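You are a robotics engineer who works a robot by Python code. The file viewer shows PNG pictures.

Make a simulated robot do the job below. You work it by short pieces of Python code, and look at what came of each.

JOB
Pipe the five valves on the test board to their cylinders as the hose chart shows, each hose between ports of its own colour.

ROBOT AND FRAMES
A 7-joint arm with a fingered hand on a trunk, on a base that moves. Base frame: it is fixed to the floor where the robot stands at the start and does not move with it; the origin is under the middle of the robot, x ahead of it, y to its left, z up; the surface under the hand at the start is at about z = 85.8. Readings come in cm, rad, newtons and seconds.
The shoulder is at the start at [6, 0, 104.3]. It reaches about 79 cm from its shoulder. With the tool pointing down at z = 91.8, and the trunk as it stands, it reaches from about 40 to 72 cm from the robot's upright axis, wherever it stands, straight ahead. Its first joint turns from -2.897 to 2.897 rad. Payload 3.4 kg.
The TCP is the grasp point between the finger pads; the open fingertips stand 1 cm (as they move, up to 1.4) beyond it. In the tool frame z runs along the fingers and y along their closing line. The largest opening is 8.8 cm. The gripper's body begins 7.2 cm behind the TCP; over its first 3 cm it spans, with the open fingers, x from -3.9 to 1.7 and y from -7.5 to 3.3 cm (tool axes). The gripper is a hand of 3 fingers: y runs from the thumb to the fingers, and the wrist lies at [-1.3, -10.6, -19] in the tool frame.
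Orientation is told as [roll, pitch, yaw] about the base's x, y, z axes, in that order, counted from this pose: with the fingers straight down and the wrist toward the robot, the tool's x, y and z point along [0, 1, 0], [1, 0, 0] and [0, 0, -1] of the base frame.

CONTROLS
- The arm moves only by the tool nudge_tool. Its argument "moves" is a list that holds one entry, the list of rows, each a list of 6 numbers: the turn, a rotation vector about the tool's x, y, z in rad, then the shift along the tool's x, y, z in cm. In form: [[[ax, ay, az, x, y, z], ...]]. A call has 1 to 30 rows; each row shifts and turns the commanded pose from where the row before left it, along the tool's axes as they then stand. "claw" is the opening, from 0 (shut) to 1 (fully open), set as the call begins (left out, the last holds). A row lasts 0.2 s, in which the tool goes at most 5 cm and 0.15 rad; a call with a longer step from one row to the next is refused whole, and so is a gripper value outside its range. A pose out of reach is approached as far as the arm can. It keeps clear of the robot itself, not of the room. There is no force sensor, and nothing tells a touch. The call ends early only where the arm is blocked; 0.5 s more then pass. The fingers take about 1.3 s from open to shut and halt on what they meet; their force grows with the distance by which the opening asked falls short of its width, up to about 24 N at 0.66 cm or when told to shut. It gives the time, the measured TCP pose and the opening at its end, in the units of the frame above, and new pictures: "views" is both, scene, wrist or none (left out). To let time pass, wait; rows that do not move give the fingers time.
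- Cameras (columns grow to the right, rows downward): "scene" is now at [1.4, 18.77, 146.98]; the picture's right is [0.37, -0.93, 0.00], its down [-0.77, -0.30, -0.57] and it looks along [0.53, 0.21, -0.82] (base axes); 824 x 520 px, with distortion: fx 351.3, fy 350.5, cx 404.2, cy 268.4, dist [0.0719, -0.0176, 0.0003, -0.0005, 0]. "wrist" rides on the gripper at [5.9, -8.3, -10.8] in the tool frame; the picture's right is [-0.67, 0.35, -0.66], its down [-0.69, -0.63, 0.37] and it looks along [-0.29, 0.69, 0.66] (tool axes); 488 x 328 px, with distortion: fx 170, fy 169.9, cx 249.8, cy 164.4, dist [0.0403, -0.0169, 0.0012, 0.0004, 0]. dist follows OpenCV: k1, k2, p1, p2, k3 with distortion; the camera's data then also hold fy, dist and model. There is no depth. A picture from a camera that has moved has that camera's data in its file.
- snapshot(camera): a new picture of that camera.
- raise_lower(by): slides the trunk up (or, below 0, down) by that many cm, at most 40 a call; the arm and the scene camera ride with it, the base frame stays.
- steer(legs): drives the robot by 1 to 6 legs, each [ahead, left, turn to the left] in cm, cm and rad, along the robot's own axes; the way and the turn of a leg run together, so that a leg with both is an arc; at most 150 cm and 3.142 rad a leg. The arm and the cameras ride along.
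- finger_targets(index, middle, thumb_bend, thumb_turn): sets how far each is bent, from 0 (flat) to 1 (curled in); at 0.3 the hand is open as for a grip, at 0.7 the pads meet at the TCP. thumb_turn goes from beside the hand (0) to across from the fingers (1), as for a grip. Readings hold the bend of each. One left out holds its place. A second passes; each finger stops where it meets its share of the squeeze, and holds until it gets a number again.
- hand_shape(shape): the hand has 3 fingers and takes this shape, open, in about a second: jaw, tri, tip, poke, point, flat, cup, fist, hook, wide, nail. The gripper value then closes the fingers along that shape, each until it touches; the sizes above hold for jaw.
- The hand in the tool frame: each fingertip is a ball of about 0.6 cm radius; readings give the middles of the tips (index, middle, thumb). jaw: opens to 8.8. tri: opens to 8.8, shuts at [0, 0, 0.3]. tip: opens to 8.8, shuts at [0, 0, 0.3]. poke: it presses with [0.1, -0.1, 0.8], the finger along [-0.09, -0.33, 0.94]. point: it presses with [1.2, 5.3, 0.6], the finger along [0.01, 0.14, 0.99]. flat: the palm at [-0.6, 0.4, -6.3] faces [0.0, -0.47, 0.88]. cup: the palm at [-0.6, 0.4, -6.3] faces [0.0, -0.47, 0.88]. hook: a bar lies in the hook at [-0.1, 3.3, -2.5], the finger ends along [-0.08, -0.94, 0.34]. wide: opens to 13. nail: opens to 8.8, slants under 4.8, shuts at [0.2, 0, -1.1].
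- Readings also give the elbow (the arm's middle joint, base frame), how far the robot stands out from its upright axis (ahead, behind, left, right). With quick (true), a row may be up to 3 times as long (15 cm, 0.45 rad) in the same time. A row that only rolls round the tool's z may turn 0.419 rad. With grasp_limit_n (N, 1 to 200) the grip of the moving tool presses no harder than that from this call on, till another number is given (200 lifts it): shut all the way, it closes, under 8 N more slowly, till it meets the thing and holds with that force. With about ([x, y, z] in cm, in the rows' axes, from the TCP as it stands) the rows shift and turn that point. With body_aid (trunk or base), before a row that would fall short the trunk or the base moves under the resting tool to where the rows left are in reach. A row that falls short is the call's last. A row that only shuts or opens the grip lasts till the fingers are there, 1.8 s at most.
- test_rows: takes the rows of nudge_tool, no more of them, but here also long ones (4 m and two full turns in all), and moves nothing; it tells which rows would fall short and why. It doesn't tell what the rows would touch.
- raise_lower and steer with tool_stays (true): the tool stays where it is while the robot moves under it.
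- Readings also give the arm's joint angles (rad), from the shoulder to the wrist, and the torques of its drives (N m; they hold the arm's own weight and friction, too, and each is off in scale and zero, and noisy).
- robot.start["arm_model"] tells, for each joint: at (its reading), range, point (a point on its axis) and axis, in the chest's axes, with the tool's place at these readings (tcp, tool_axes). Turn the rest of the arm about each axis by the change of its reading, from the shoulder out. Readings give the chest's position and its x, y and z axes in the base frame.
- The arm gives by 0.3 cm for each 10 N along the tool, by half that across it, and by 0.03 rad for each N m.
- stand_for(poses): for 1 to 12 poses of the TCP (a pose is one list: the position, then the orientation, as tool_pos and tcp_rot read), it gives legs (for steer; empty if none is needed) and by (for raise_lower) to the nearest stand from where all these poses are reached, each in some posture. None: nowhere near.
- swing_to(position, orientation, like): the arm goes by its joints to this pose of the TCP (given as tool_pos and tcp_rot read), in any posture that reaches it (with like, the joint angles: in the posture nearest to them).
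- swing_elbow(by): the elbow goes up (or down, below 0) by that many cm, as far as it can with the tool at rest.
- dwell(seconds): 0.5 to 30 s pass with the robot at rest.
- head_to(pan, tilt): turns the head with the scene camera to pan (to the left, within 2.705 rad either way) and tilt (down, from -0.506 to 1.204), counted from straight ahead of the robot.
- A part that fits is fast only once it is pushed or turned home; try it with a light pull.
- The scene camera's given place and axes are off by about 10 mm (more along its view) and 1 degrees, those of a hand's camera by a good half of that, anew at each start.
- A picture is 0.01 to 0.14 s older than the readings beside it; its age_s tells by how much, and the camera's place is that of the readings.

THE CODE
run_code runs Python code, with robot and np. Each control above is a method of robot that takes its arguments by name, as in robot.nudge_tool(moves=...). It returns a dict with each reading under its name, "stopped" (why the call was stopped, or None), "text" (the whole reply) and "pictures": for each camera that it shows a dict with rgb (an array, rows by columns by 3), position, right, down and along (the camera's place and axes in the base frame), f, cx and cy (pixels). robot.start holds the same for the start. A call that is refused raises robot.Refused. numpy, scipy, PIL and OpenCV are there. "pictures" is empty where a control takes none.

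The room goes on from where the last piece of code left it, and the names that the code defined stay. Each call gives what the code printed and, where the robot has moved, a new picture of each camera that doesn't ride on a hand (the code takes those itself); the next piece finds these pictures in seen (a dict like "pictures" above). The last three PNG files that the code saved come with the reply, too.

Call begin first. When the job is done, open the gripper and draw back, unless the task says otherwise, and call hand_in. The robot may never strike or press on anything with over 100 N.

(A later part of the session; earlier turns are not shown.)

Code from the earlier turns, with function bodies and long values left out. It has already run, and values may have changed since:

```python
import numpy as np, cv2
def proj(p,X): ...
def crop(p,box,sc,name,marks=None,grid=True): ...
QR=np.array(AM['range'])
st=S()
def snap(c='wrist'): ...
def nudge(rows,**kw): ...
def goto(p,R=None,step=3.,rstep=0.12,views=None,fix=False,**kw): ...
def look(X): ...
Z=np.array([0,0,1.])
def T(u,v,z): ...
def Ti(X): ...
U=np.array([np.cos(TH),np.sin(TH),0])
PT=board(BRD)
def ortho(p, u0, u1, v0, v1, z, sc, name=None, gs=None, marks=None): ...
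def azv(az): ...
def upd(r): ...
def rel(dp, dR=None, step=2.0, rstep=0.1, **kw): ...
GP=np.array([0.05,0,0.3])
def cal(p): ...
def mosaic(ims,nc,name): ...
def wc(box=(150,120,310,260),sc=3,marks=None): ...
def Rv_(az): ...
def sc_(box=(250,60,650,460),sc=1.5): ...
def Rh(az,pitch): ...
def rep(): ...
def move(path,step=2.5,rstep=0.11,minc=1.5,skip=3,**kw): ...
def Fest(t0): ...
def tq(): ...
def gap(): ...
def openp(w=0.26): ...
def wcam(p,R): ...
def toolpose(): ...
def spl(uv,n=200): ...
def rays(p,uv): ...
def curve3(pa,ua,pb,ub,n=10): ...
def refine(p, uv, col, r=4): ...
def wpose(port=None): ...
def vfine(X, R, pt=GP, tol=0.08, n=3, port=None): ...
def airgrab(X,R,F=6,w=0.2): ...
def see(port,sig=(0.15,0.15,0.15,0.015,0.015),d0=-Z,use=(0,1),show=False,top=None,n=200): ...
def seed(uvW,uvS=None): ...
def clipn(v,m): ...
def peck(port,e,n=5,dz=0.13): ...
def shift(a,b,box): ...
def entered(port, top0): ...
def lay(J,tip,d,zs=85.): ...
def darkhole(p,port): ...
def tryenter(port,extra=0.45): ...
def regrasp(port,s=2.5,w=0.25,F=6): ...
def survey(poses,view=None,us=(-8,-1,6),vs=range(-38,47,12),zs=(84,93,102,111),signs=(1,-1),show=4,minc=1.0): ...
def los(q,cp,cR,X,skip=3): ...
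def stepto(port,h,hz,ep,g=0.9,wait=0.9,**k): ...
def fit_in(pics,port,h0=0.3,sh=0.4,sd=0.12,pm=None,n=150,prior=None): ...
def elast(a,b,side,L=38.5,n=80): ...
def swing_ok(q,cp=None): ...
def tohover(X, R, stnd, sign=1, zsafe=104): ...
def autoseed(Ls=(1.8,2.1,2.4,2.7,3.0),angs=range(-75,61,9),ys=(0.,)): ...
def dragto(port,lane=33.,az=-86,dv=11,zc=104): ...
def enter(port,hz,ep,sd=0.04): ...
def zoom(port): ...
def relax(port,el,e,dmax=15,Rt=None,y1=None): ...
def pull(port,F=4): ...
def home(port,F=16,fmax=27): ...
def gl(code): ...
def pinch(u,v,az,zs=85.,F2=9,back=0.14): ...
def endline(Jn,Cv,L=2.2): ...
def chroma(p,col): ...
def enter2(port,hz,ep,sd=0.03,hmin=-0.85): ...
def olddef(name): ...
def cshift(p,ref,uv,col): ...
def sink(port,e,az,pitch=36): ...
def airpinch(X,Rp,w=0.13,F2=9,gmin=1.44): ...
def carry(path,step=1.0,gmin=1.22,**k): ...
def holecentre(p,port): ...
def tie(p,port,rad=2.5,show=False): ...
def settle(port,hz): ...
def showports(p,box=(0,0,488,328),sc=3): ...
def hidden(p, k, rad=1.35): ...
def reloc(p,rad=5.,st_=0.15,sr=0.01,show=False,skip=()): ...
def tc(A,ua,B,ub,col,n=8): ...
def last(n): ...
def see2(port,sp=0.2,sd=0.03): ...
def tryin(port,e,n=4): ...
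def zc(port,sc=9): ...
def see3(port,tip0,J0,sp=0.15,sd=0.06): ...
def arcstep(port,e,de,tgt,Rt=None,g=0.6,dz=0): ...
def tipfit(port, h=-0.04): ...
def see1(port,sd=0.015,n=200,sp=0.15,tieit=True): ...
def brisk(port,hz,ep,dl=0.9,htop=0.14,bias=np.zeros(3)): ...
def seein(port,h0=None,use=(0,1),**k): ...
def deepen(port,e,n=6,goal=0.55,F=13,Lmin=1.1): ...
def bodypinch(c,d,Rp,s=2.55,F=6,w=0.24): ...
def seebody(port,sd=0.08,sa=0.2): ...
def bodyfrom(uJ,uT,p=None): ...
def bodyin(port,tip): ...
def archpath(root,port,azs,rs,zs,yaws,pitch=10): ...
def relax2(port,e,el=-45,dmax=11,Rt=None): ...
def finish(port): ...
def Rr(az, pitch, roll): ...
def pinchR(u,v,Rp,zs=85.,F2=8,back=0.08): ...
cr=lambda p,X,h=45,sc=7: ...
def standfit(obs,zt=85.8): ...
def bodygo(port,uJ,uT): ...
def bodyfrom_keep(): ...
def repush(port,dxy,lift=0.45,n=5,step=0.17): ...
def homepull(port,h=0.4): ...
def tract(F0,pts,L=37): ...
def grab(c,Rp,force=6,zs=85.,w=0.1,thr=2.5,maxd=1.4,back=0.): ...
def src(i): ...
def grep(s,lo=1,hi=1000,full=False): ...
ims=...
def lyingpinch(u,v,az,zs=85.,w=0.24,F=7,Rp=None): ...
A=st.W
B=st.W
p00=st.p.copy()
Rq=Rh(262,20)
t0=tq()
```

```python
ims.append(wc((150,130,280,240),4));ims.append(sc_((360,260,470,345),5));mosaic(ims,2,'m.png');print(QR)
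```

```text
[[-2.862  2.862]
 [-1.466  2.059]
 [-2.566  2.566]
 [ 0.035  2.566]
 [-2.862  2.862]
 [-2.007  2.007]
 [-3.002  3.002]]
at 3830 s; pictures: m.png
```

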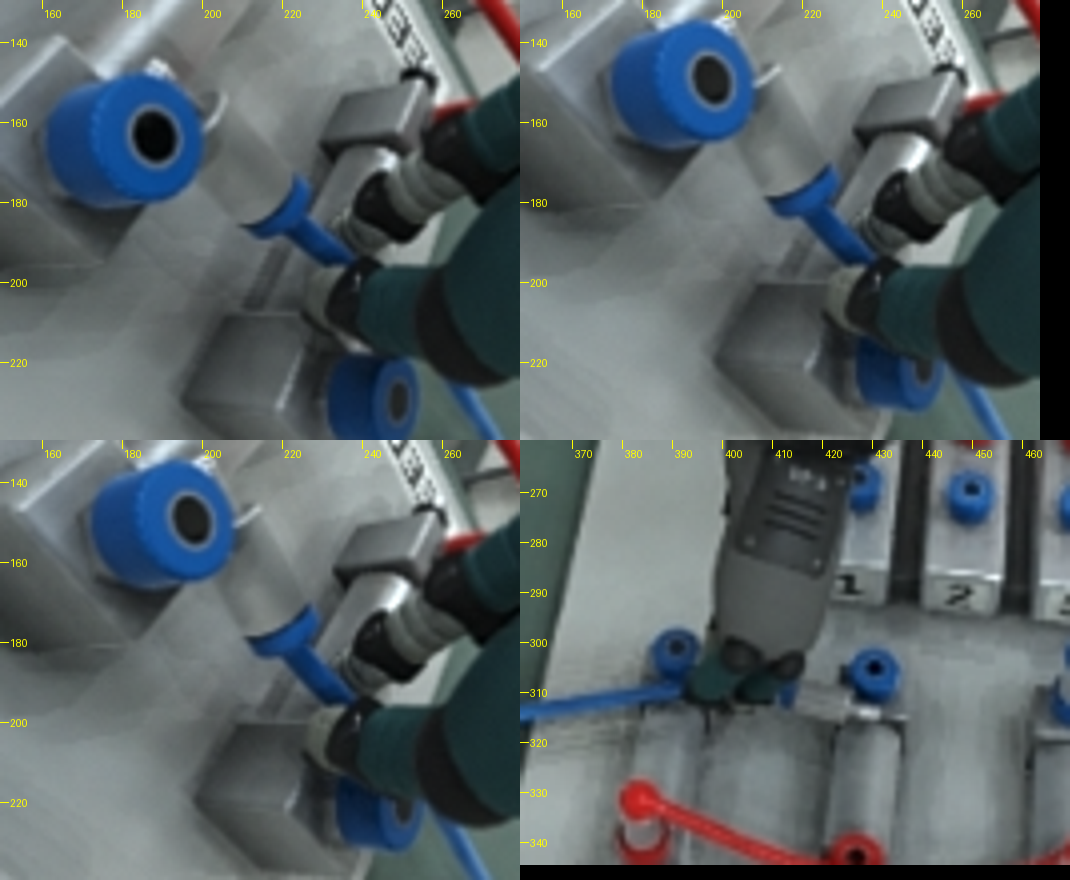

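```python
ims[:]=[]
rel(-U*1.5,step=0.5);goto(T(41.3,-7.3,93),Rh(258,10),step=1,rstep=0.05);move([(T(41.3,-6.5,97),Rv_(255))],step=1,minc=-1);upd(robot.dwell(seconds=1));ims.append(wc((150,130,280,240),4))
move([(T(41.3,-6.5,99),Rr(255,0,25))],step=1,minc=0);upd(robot.dwell(seconds=2));ims.append(wc((150,130,280,240),4));ims.append(sc_((340,210,480,320),4));print(gap(),st.q.round(2))
mosaic(ims,3,'m.png')
```

```text
UNREACHABLE at [41.3 -6.5 99. ] [-0.27  0.8   0.23  1.19  0.55  1.98 -2.38] 0.64
Traceback (most recent call last):
  File "code491", line 3, in <module>
    move([(T(41.3,-6.5,99),Rr(255,0,25))],step=1,minc=0);upd(robot.dwell(seconds=2));ims.append(wc((150,130,280,240),4));ims.append(sc_((340,210,480,320),4));print(gap(),st.q.round(2))
    ~~~~^^^^^^^^^^^^^^^^^^^^^^^^^^^^^^^^^^^^^^^^^^^^^^^^
  File "code136", line 2, in move
    if not safe(path,minc,skip): raise RuntimeError('path refused')
                                 ^^^^^^^^^^^^^^^^^^^^^^^^^^^^^^^^^^
RuntimeError: path refused
at 3836 s; pictures: scene
```

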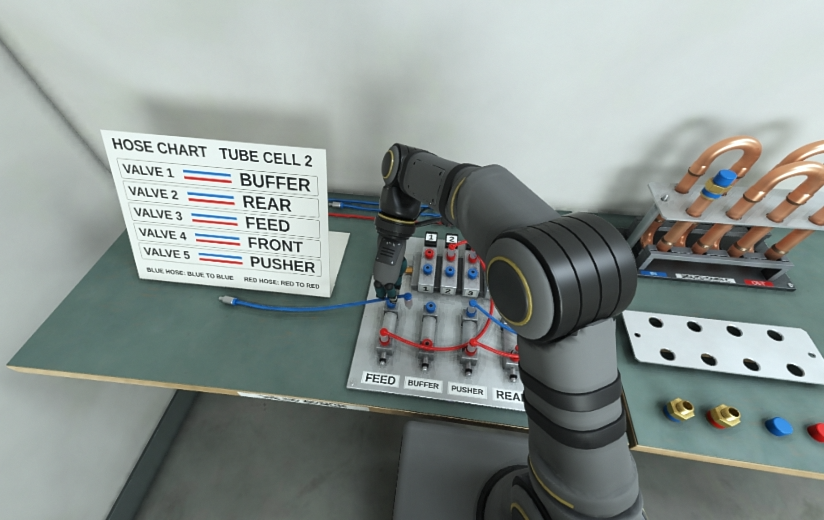

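```python
Rq=Rv_(262);move([(T(41.2,-7.3,95),Rq),(T(41.2,-7.3,91.5),Rq)],step=0.8,minc=-3);upd(robot.dwell(seconds=0.8));ims.append(wc((170,140,300,250),5))
wpose();autoseed(ys=(-0.5,0,0.5));print(st.top,Ti(st.tp+st.tR@st.top),Ti(st.tp+st.tR@GP),st.r['fingertips']);mosaic(ims,2,'m.png')
```

```text
seed [ 0.86  0.57 -1.75] sc 5.5 L 2.27
[ 0.856  0.567 -1.748] [40.387 -8.291 93.087] [41.07  -7.564 91.045] [[0.74, 0.57, 0.49], [-0.77, -0.25, -4.88], [0.46, -0.91, 0.23]]
at 3843 s; pictures: scene, m.png
```

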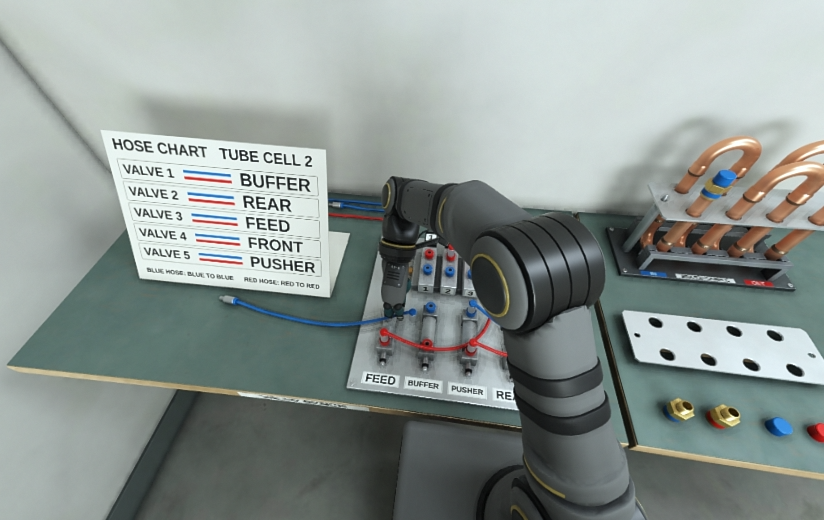

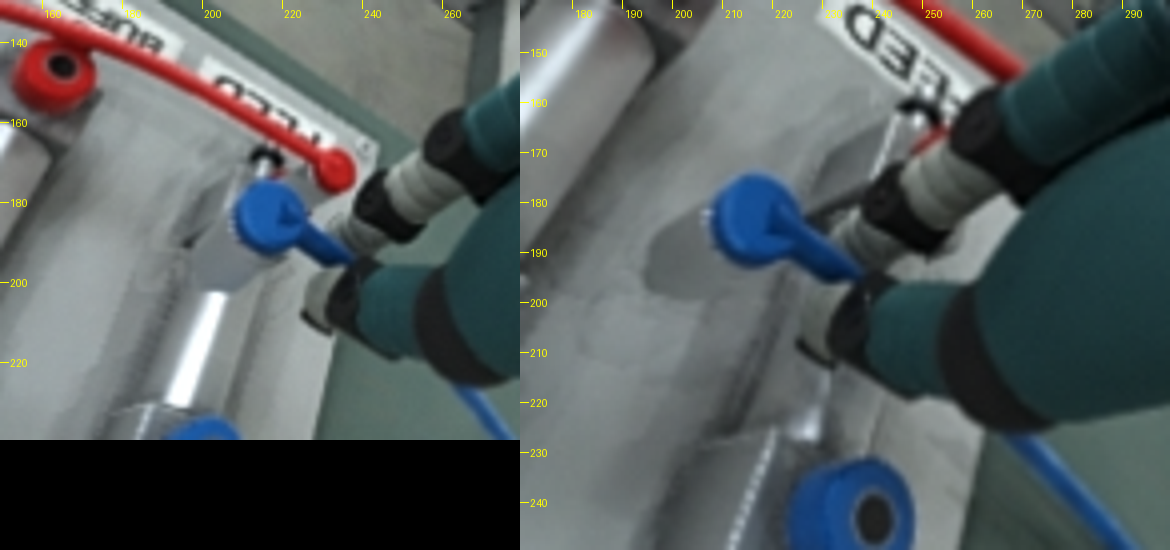

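```python
ims[:]=[]
e=vfine(T(41.0,-7.65,90.2),Rq);print(e,gap());ims.append(wc((170,140,300,250),4.5))
e=vfine(T(41.0,-7.55,89.05),Rq);print(e,gap());ims.append(wc((170,140,300,250),4.5))
openp(0.16);ims.append(wc((170,140,300,250),4.5))
move([(st.p+Z*2.5,st.R)],step=0.8,minc=-3);move([(st.p+Z*6,st.R)],step=1.5,minc=-3);mosaic(ims,3,'a.png')
def standviews(stnd=(-4,-32,100),Xs=None):
    global A,B
    tohover(T(43.5,-11,97),Rv_(90),stnd);Xs=T(40.7,-10.1,88.3) if Xs is None else Xs
    move([(T(43.5,-11,94.5),Rv_(90))],minc=0);upd(robot.dwell(seconds=0.5));wpose();A=st.W
    move([(T(42,-15,94.5),Rv_(90))],minc=0);upd(robot.dwell(seconds=0.5));wpose();B=st.W
    mosaic([cr(A,Xs,35,10),cr(B,Xs,35,10)],2,'m.png');print(list(A.get('m',[])),list(B.get('m',[])))
standviews((-2,-38,99))
```

```text
[ 0.047 -0.007 -0.011] 1.48
[-0.047 -0.01   0.029] 1.47
swung [-0.78  0.2  -0.06  1.74 -0.58  0.78  1.06] dq 0.07 (8.0, 'valves', 0)
base [ -1.699 -38.313  -0.008]
at [ 43.6 -11.   96.9] [-0.79  0.21 -0.06  1.73 -0.59  0.78  1.07]
['c1b', 'c2r', 'v1b', 'v1r', 'c1r'] ['c1b', 'c2b', 'c2r', 'v1b', 'v2b', 'v1r']
at 3864 s; pictures: scene, a.png, m.png
```

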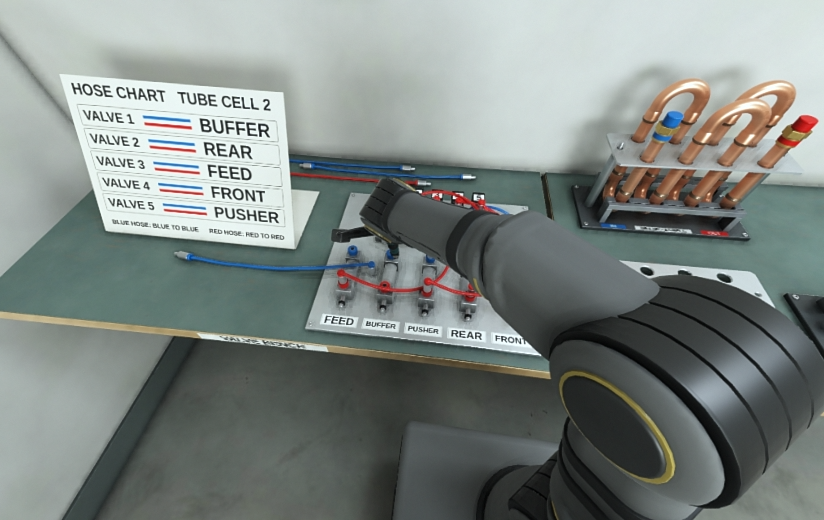

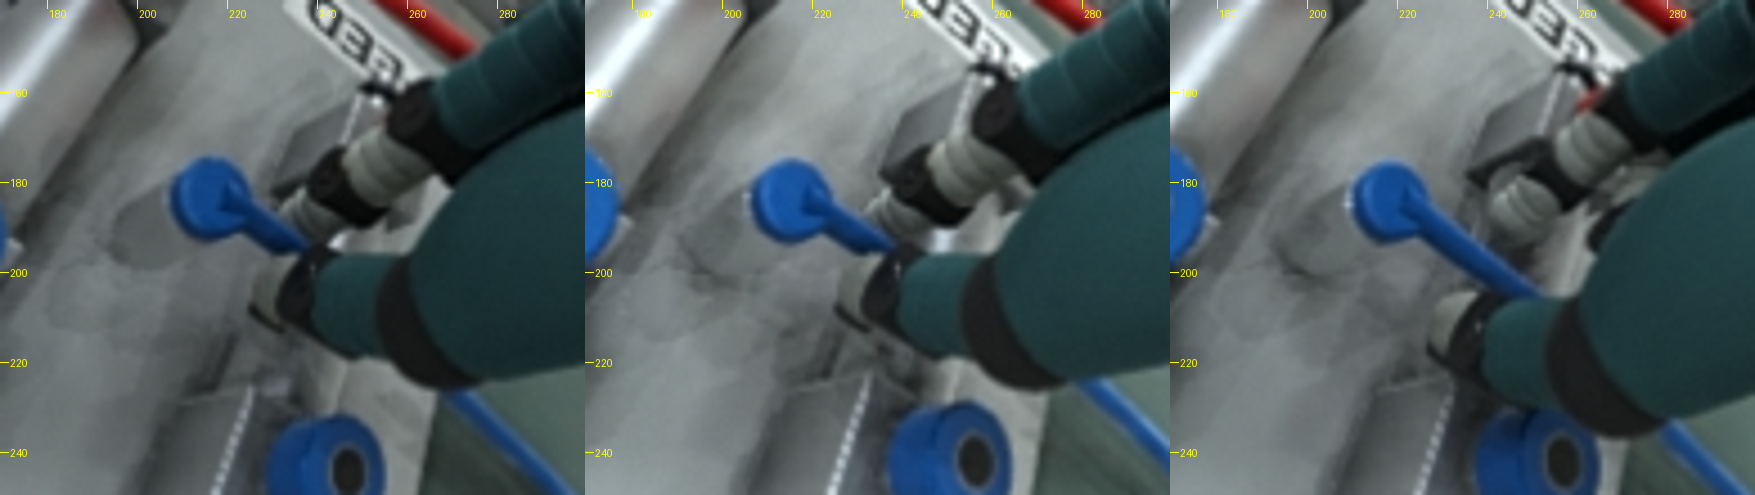

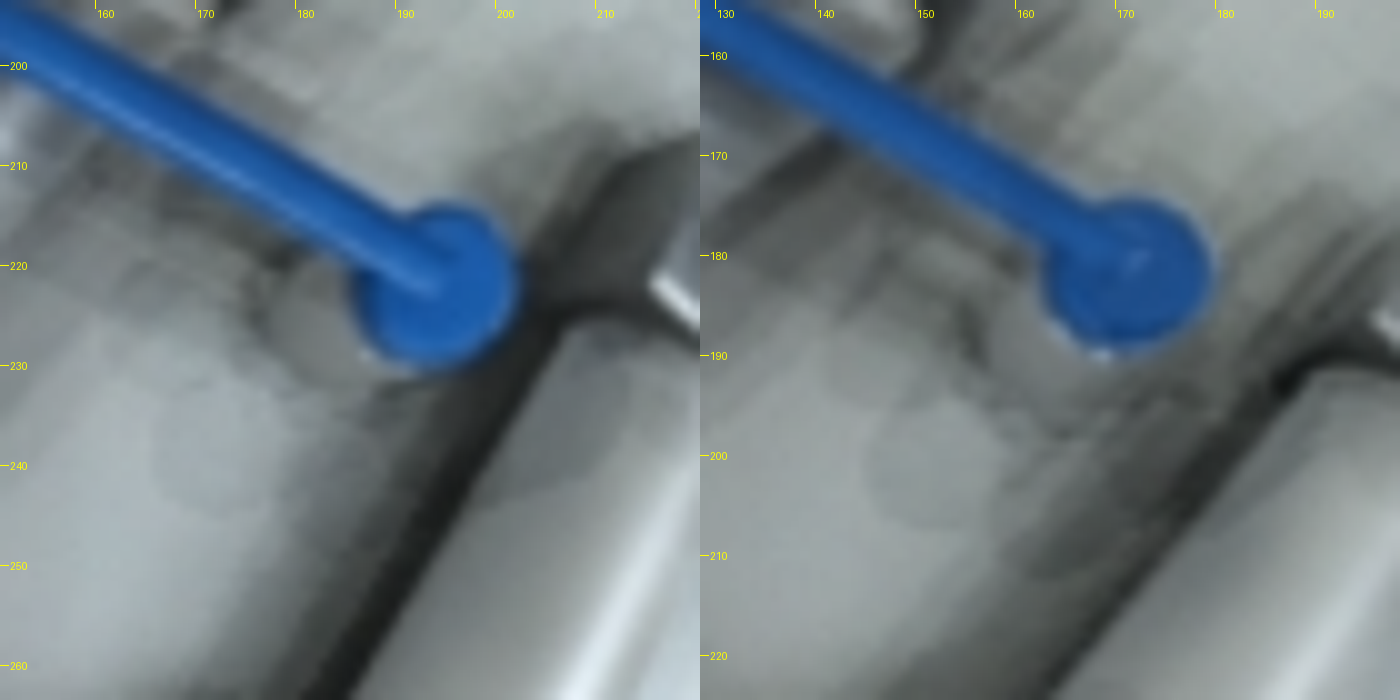

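```python
Jn,d0=standfit([(A,(194.7,222.1),(184.5,225.0)),(B,(171.7,181.3),(165.3,189.3))])
ims[:]=[];st.held=False
ok=bodypinch(Jn+d0*1.57,d0,Rv_(92),s=2.6,w=0.22)
if ok:
    rel(Z*1.0,step=0.4);nudge([[0]*6],claw=0,grasp_limit_n=10);ims.append(wc((190,160,280,230),6.4));print(gap())
    rel(Z*3.0,step=0.8);ims.append(wc((190,160,280,230),6.4));print(gap())
mosaic(ims,2,'m.png');st.bd=Rv_(92).T@d0
```

```text
J [41.24 -9.96 89.64] d [ 0.06 -0.04 -1.  ] res [ 0.3 -0.3  1.   0.4 -0.3  0.3 -0.9 -0.5 -0.2]
err [ 0.02  0.07 -0.03] ['c1b', 'c2r']
gap 2.12 [[0.06, 0.95, 0.44], [-0.68, -0.25, -4.95], [-0.03, -1.17, 0.15]]
1.9500000000000002
1.9500000000000002
at 3875 s; pictures: scene, m.png
```

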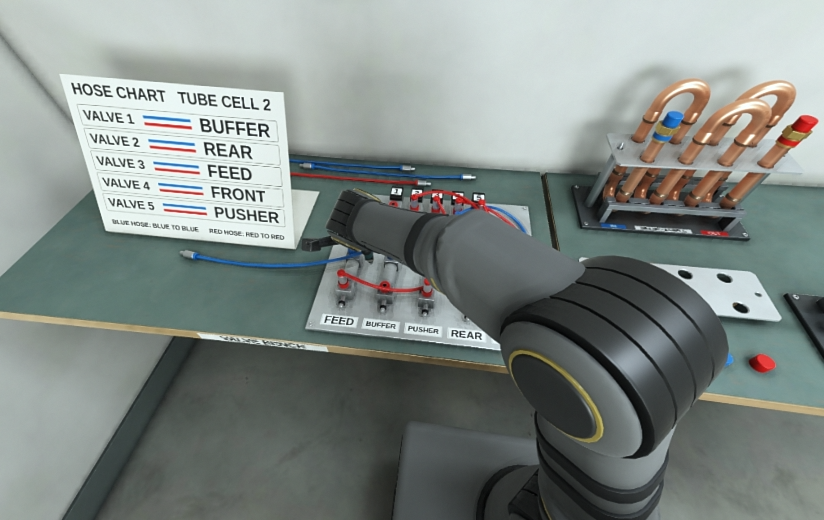

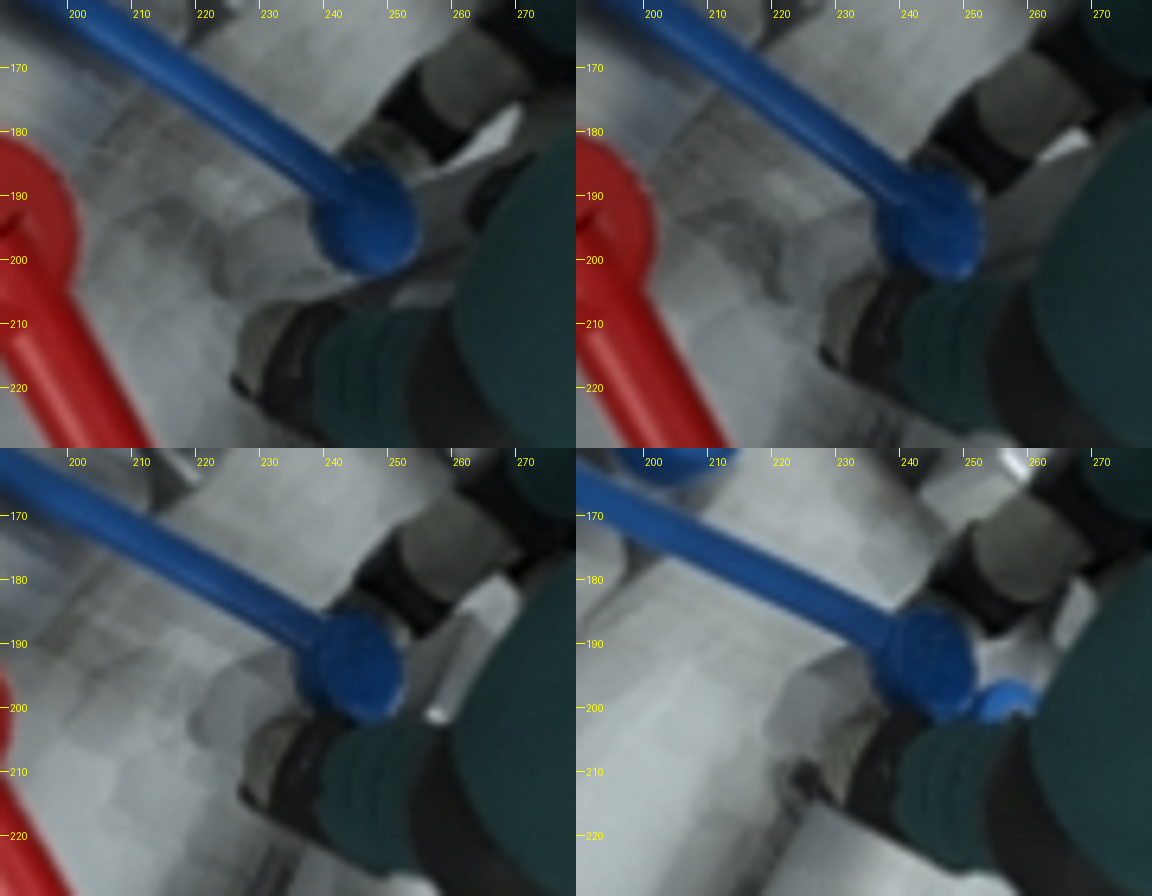

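```python
port='c4b';Rq=Rv_(92)
ok=carry([(T(41.5,-11,96),Rq),(T(42,-18,98),Rq),(T(43.5,-26,98),Rq),(PT[port]+Z*7+T(0.8,-0.8,0),Rq),(PT[port]+Z*4.9+T(0.8,-0.8,0),Rq)],gmin=1.7,minc=-3)
upd(robot.dwell(seconds=0.6));st.tb.pop(port,None);wpose(port);print(st.r['fingertips'])
mosaic([crop(st.W,(190,160,280,240),10,None),crop(st.W,(60,60,360,320),3,None)],2,'m.png')
```

```text
1.99 2.08 1.88 1.88 1.88 
[[0.11, 0.83, 0.41], [-0.68, -0.25, -4.95], [0.01, -1.05, 0.22]]
at 3886 s; pictures: scene, m.png
```

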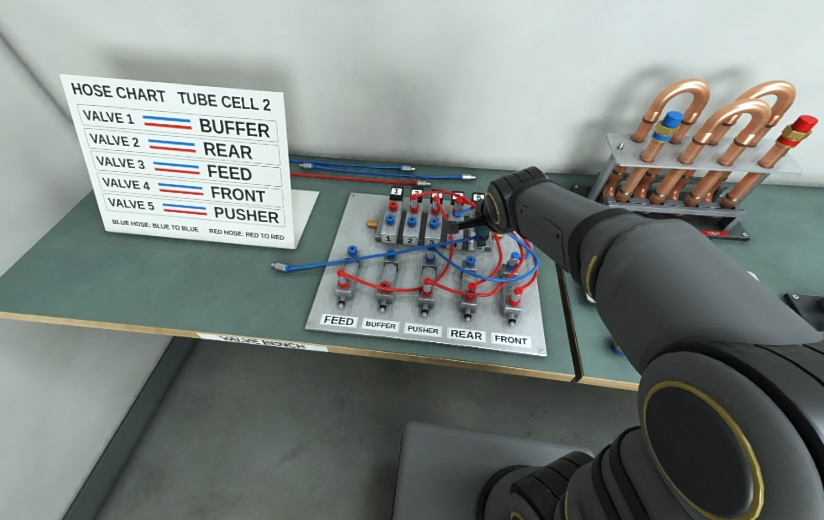

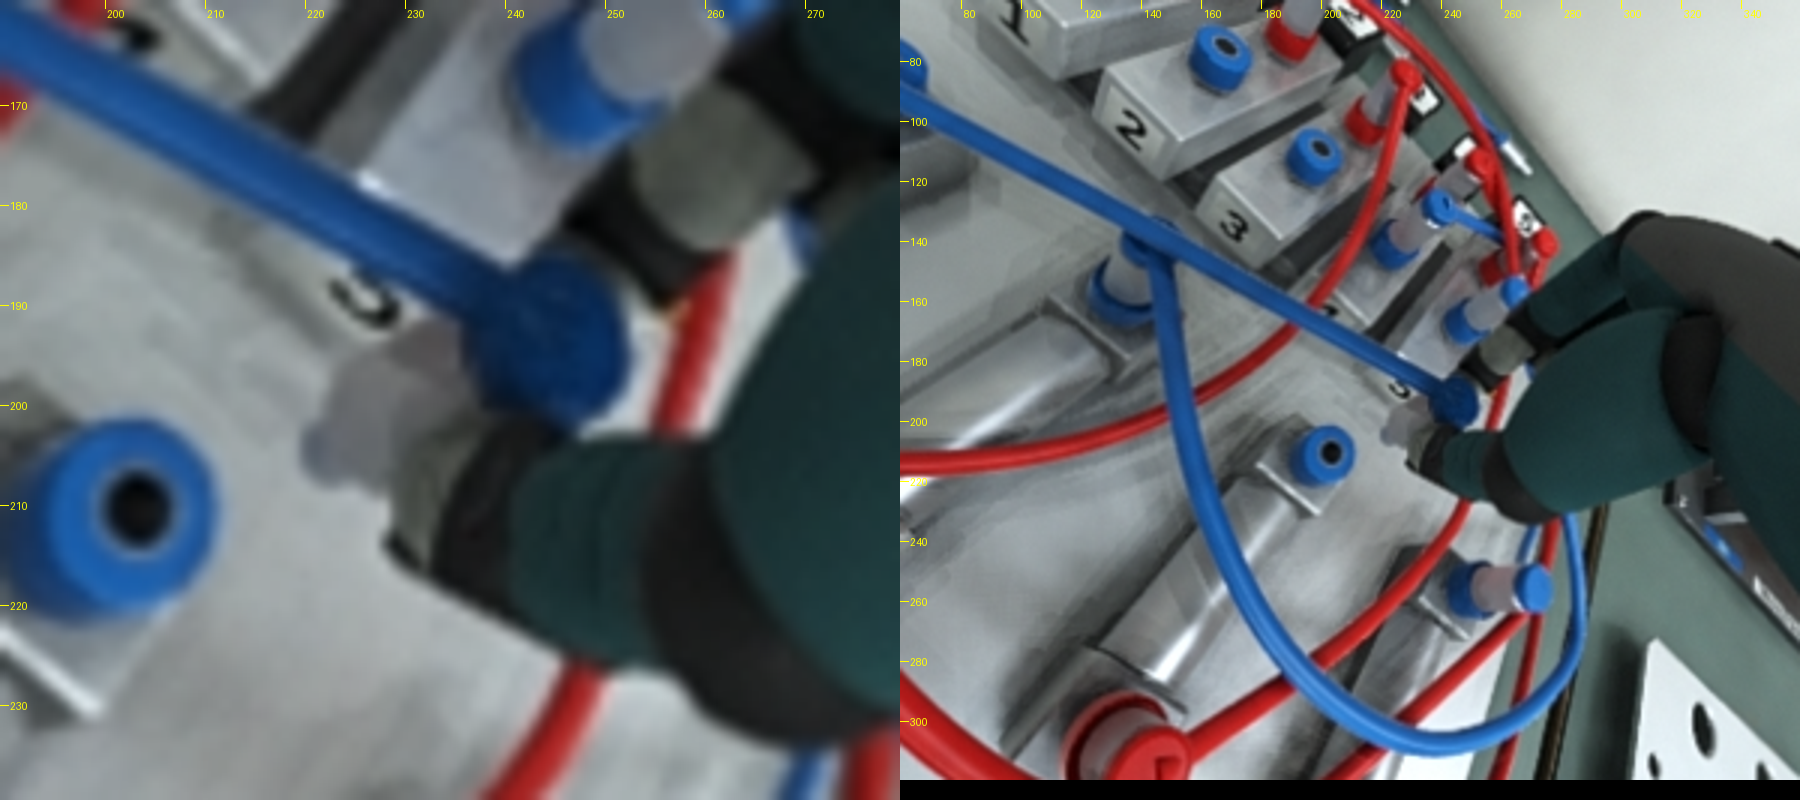

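```python
c,s=holecentre(st.W,port);print(c,s);st.tb[port]=c;wpose(port)
bodygo(port,(245.2,193.3),(223.3,204.5))
```

```text
[-0.395 -0.038] 0.1910524070262909
tip [ 0.93 -0.82  1.78] d [ 0.04 -0.09 -1.  ] x [ 0.04  0.01 -0.17 -0.06  2.77] res [0.3 0.4 0.1 0.2]
[ 0.81 -0.71  1.77] [-0.   -0.05 -1.  ] 5.5
[-0.04 -0.05 -0.08] [ 1.3  0.4 -1. ] 1.9300000000000002
[-0.15 -0.03 -0.01] [0.3 0.3 0.3] 1.9300000000000002
[-0.04 -0.01 -0.17] [ 0.4 -0.5  3.9] 1.9300000000000002
[-0.05  0.05 -0.2 ] [ 1.2 -0.6  6.3] 1.9300000000000002
at 3894 s; pictures: scene, m.png
```

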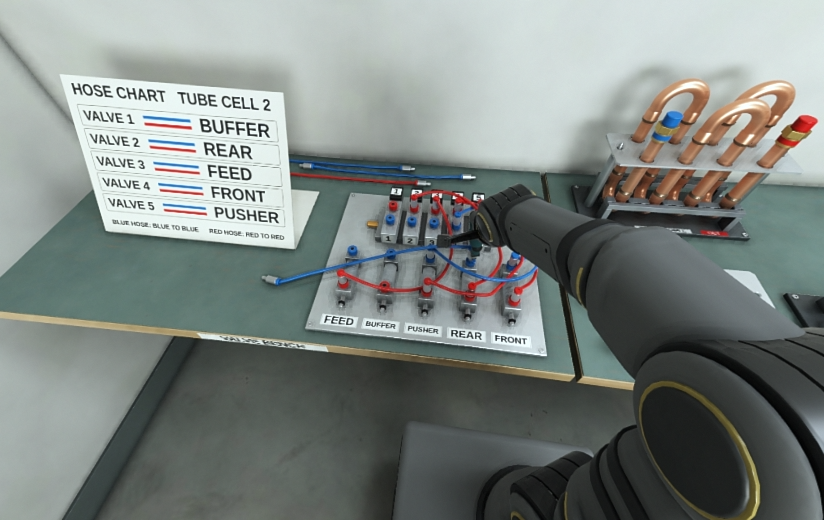

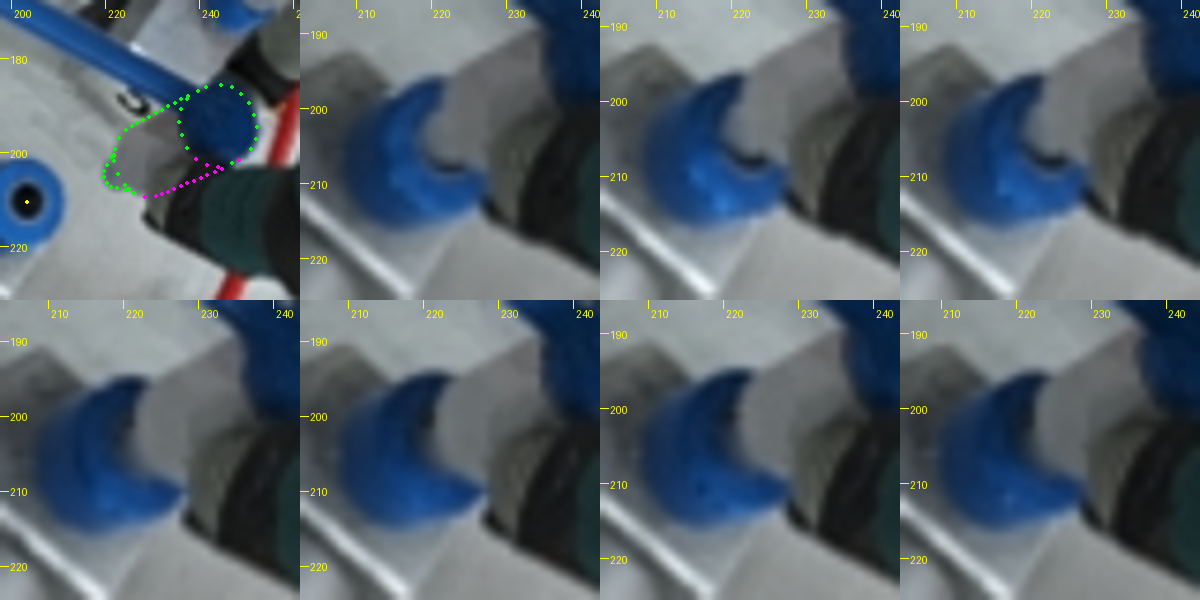

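```python
repush(port,T(0.13,0.05,0))
```

```text
[ 0.07  0.01 -0.18] [ 1.   0.5 -1.4] 1.9300000000000002
[ 0.07 -0.01 -0.3 ] [1.  0.5 2.4] 1.9300000000000002
[ 0.11 -0.08 -0.44] [-0.7  0.   4.6] 1.8900000000000001
[ 0.13 -0.11 -0.56] [ 0.8 -0.   5.9] 1.8900000000000001
at 3900 s; pictures: scene, m.png
```

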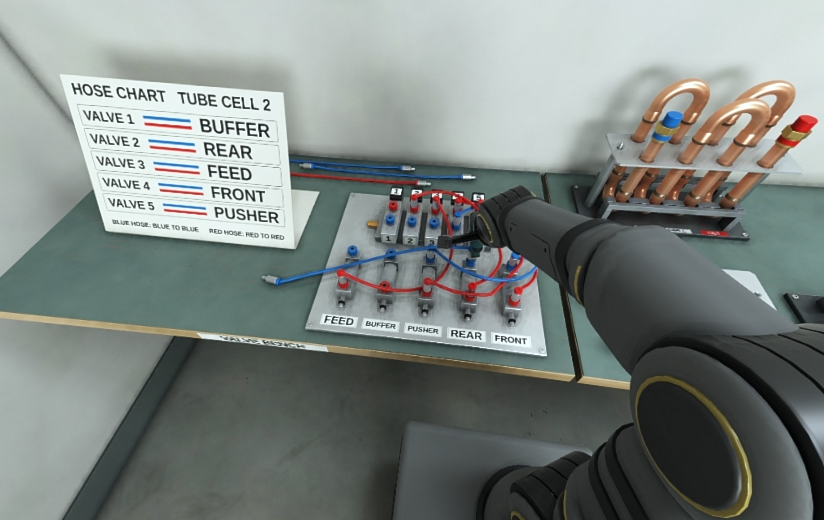

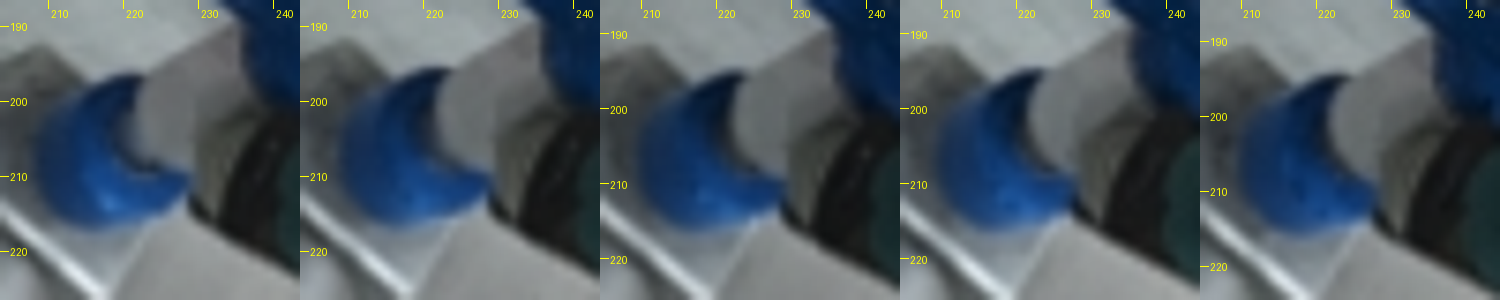

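```python
st.held=False;e=seein(port,0.45,sh=0.2,sd=0.06);a=st.ims[0]
if st.h>0.42: finish(port)
else: a.save('m.png')
```

```text
depth 0.38 top off [0.05 0.24] tool top [ 0.43 -0.09 -0.98] pinch-J [ 0.11 -0.38 -1.28] gap 1.89 sc 170 dark 0.00
at 3900 s; pictures: m.png
```

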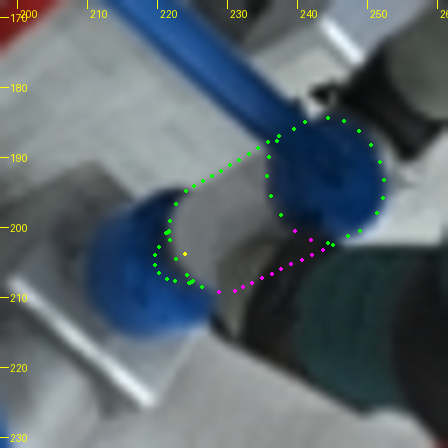

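```python
ims[:]=[]
for k in range(3):
    rel(-clipn(e,0.15)*0.8-Z*0.12,step=0.1);f=Fest(st.t0);print(Ti(f).round(1),end=' ');e=seein(port,st.h+0.05,sh=0.2,sd=0.06);ims+=st.ims
    if st.h>0.52 or f[2]>10: break
if st.h>0.46: finish(port)
else: mosaic(ims,3,'m.png')
```

```text
[ 0.1 -0.1  7.3] weak tie 4.4 depth 0.55 top off [0.07 0.19] tool top [ 0.35  0.02 -0.83] pinch-J [-0.01 -0.3  -1.13] gap 1.92 sc 170 dark 0.00
weak tie 4.2 depth 0.61 top off [0.03 0.2 ] tool top [ 0.37 -0.05 -0.96] pinch-J [ 0.06 -0.32 -1.26] gap 3.46 sc 234 dark 0.00
weak tie 3.8 err [ 0.07  0.01 -0.02]
gap 2.26 [[0.11, 1.02, 0.4], [-0.72, -0.31, -4.76], [0.01, -1.24, 0.14]]
weak tie 4.4 weak tie 4.0 weak tie 3.9 weak tie 3.9 weak tie 3.9 weak tie 3.6 weak tie 3.4 weak tie 3.5 weak tie 3.3 weak tie 3.4 [(0.05, 5), (0.09, 7), (0.2, 10), (0.25, 14), (0.47, 15), (0.57, 17), (0.98, 11), (1.01, 13), (1.23, 16)] [[0.14, 0.89, 0.31], [-0.7, -0.17, -4.97], [-0.31, -0.95, 0.16]]
weak tie 2.6 weak tie 3.3 pull [-4.0, -5.6, -5.6] gap 2.15
weak tie 4.2 depth 1.23 top off [0.01 0.03] tool top [ 0.03 -0.02  1.08] pinch-J [0.02 0.02 0.78] gap 3.57 sc 170 dark 0.00
c4b True 13
at 3929 s; pictures: scene, m.png
```

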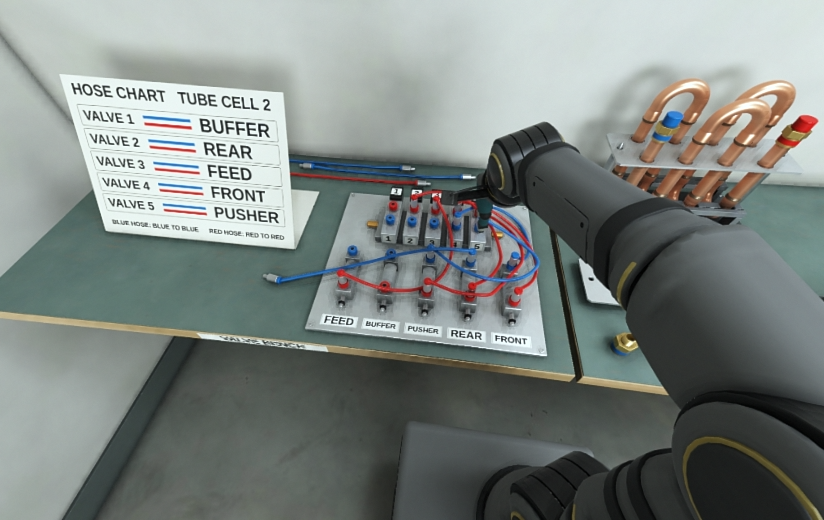

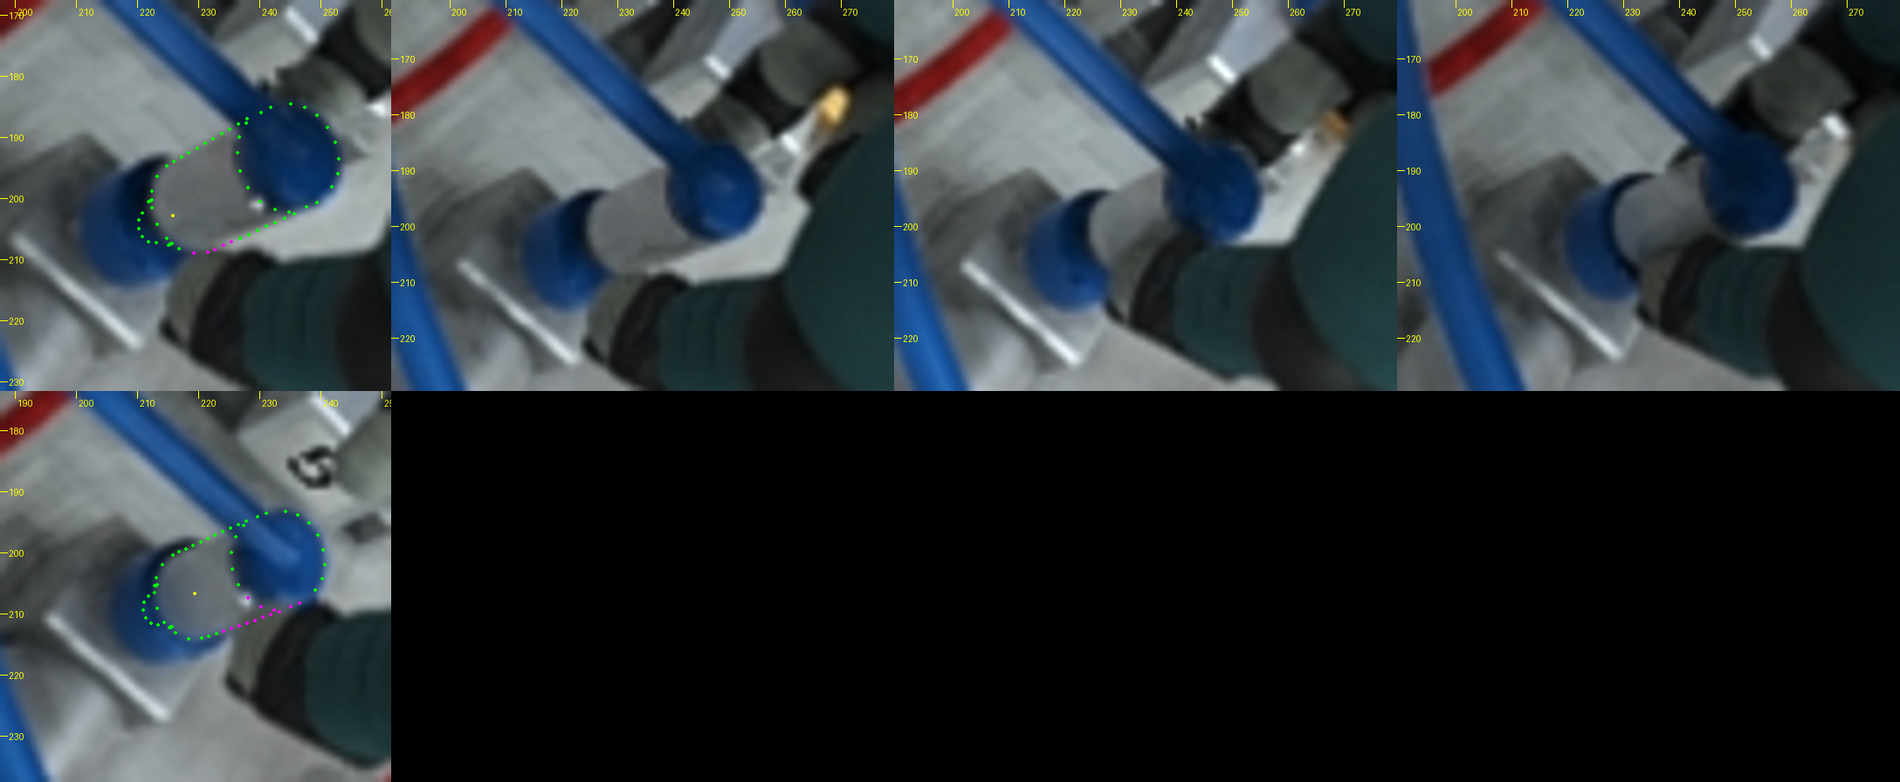

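```python
port='v2b';az=150
P2=[(T(38.3,4,92),Rv_(103)),(T(41,-1,101),Rh(105,8)),(T(45,-9,109),Rh(115,10)),(T(50,-17,114),Rh(135,10)),(T(54,-19,111),Rh(150,12)),(T(54.5,-18.3,104),Rh(150,14))]
fin=[(PT[port]-azv(az)*2.5+Z*7,Rh(az,16)),(PT[port]-azv(az)*1.2+Z*1.5,Rh(az,16))]
o=survey([(T(37.6,5.6,86),Rv_(103))]+P2+fin,us=(-3,2,6),vs=(-38,-30,-22,-14,-6,2,10),zs=(93,100,107),signs=(1,),show=6,view=PT[port]+Z*2)
look(T(38,3,86));s=reloc(cal(snap('scene')),2.,0.1,0.003);ortho(s,28,50,-10,16,85.7,35,'a.png')
```

```text
2.6 (6, -30, 93) 1 0.6 0.66 (np.float64(2.8940675740963453), 'self') [-0.9  -0.04 -0.72  1.95  0.5   0.66 -1.27] los 2.5 sin 0.30 dist 62
    2.49 (2, -30, 93) 1 0.63 0.7 (np.float64(3.662913909820582), 'self') [-0.49  0.12 -0.37  1.78  0.61  0.72 -1.36] los 2.3 sin 0.29 dist 65
    2.49 (6, -30, 100) 1 0.48 0.53 (np.float64(2.8483647189225563), 'self') [-0.97  0.09 -0.83  2.08  0.86  0.53 -1.64] los 2.2 sin 0.33 dist 67
    2.46 (2, -30, 100) 1 0.61 0.56 (np.float64(3.714721474002559), 'self') [-0.49  0.21 -0.37  1.91  0.85  0.57 -1.62] los 2.5 sin 0.31 dist 70
    2.45 (2, -22, 93) 1 0.4 0.58 (4.0, 'table', 3) [-0.68  0.14 -0.8   1.79  0.79  0.87 -1.65] los 3.0 sin 0.39 dist 66
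    2.44 (-3, -30, 100) 1 0.72 0.53 (4.0, 'table', 3) [-0.07  0.37  0.07  1.67  0.63  0.58 -1.45] los 2.4 sin 0.29 dist 74
at 3930 s; pictures: scene, a.png
```

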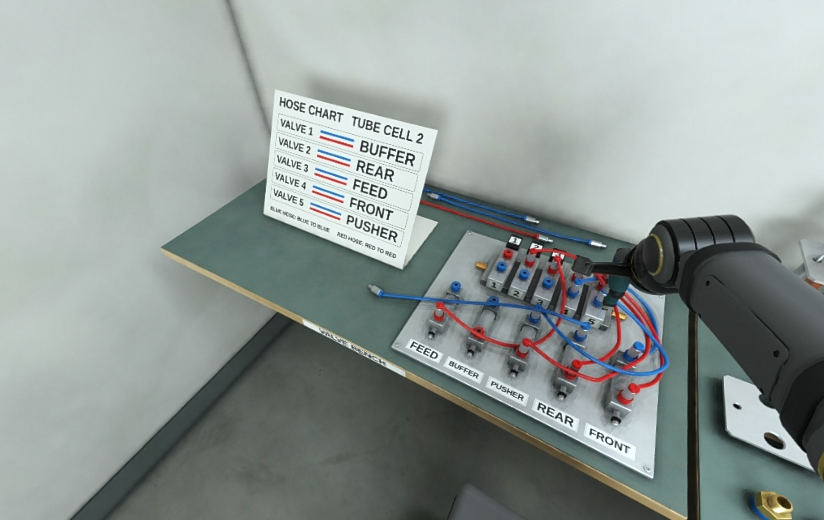

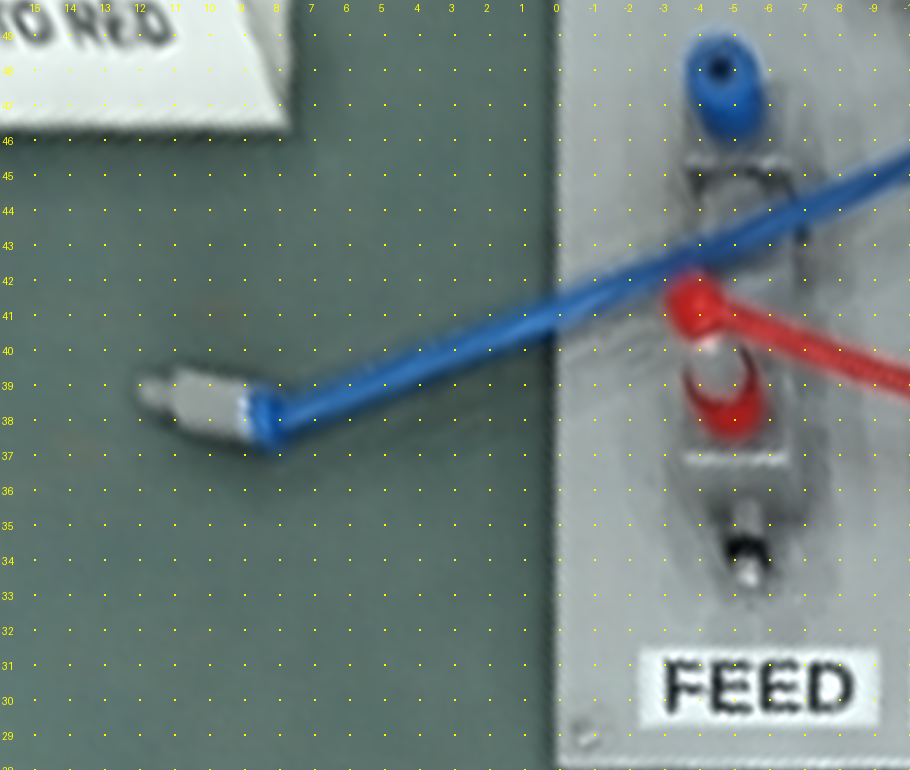

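```python
tohover(T(38,5.0,91.5),Rv_(103),(2,-31,99));wpose();A=st.W;a=ortho(A,32,44,0,14,85.9,55)
move([(T(41.5,3.0,92),Rv_(103))],minc=-1);wpose();B=st.W;b=ortho(B,32,44,0,14,85.9,55);mosaic([a,b],2,'m.png');print(list(A['m']),list(B['m']))
```

```text
swung [-0.96  0.24  0.07  1.86 -0.76  0.7   1.31] dq 0.06 (12.3, 'cyl', 0)
base [  1.606 -30.941  -0.004]
at [38.   5.  91.3] [-0.94  0.25  0.08  1.86 -0.76  0.7   1.3 ]
['c1b', 'c2b'] ['c1b', 'c2b']
at 3939 s; pictures: scene, m.png
```

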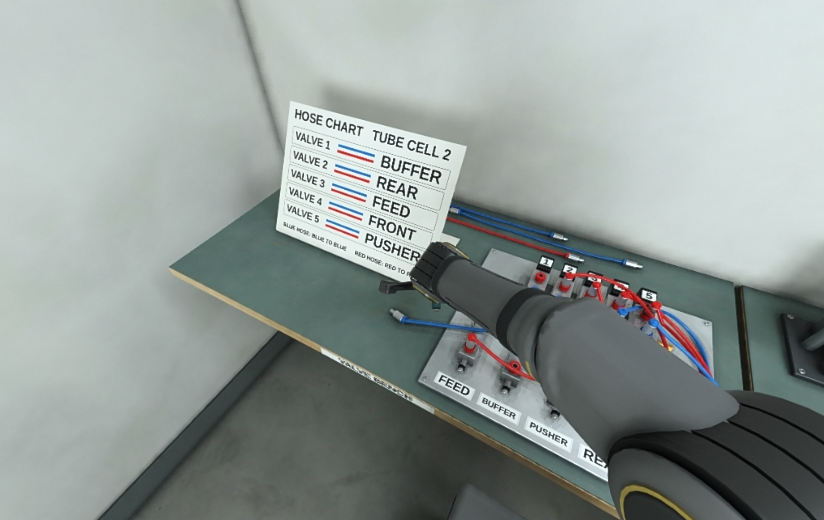

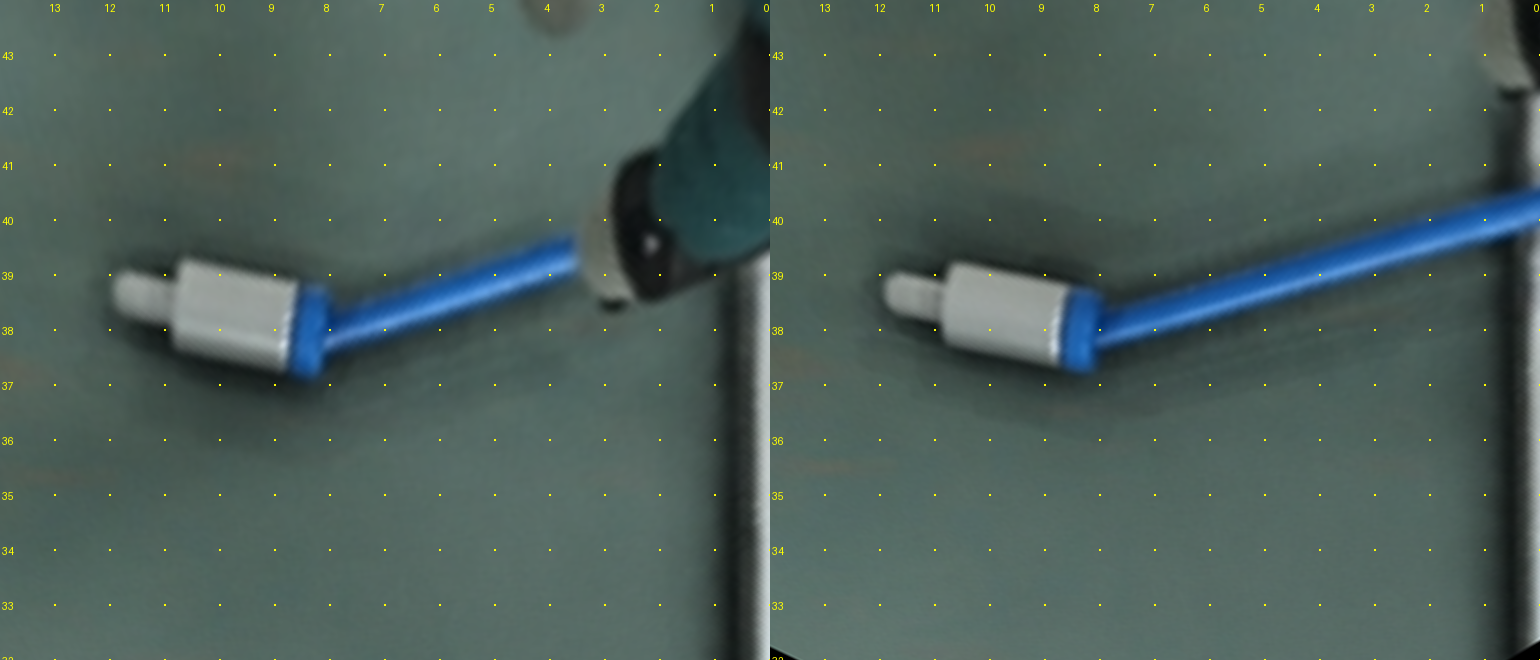

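```python
G=np.array([T(38.05,7.6,85.9),T(38.4,6.5,85.9),T(38.8,5.3,85.9),T(39.2,4.1,85.9)])
G2=np.array([T(38.0,7.9,85.9),T(38.35,6.5,85.9),T(38.8,5,85.9),T(39.3,3.2,85.9)])
Cv=tc(A,[tuple(x) for x in proj(A,G)],B,[tuple(x) for x in proj(B,G2)],'b',7)
P_=Ti(Cv[:,:3]);fu=np.polyfit(P_[:,1],P_[:,0],1);fz=np.polyfit(P_[:,1],P_[:,2],1);v_=5.95;u_,z_=np.polyval(fu,v_),np.polyval(fz,v_);print(u_,z_,np.degrees(np.arctan2(1,fu[0])))
ok=airpinch(T(u_,v_,max(z_-0.12,85.75)),Rv_(104),gmin=1.34,F2=7.5);print(ok,st.r['fingertips'])
```

```text
[[38.17  7.58 85.68  0.  ]
 [38.2   7.05 85.94  0.  ]
 [38.27  6.51 86.12  0.  ]
 [38.39  5.96 86.24  0.  ]
 [38.52  5.41 86.34  0.  ]
 [38.67  4.83 86.41  0.  ]
 [38.81  4.26 86.51  0.  ]]
38.43146935875463 86.17490121646046 101.3462984103663
[-0.04  0.05  0.05] []
gap 1.44 [[0.27, 0.73, 0.58], [-0.71, -0.15, -4.91], [0.16, -0.71, 0.41]]
1.44 1.44 1.24
False [[0.83, 0.4, 0.38], [-0.71, -0.15, -4.91], [0.24, -0.84, 0.49]]
at 3952 s; pictures: scene, m.png
```

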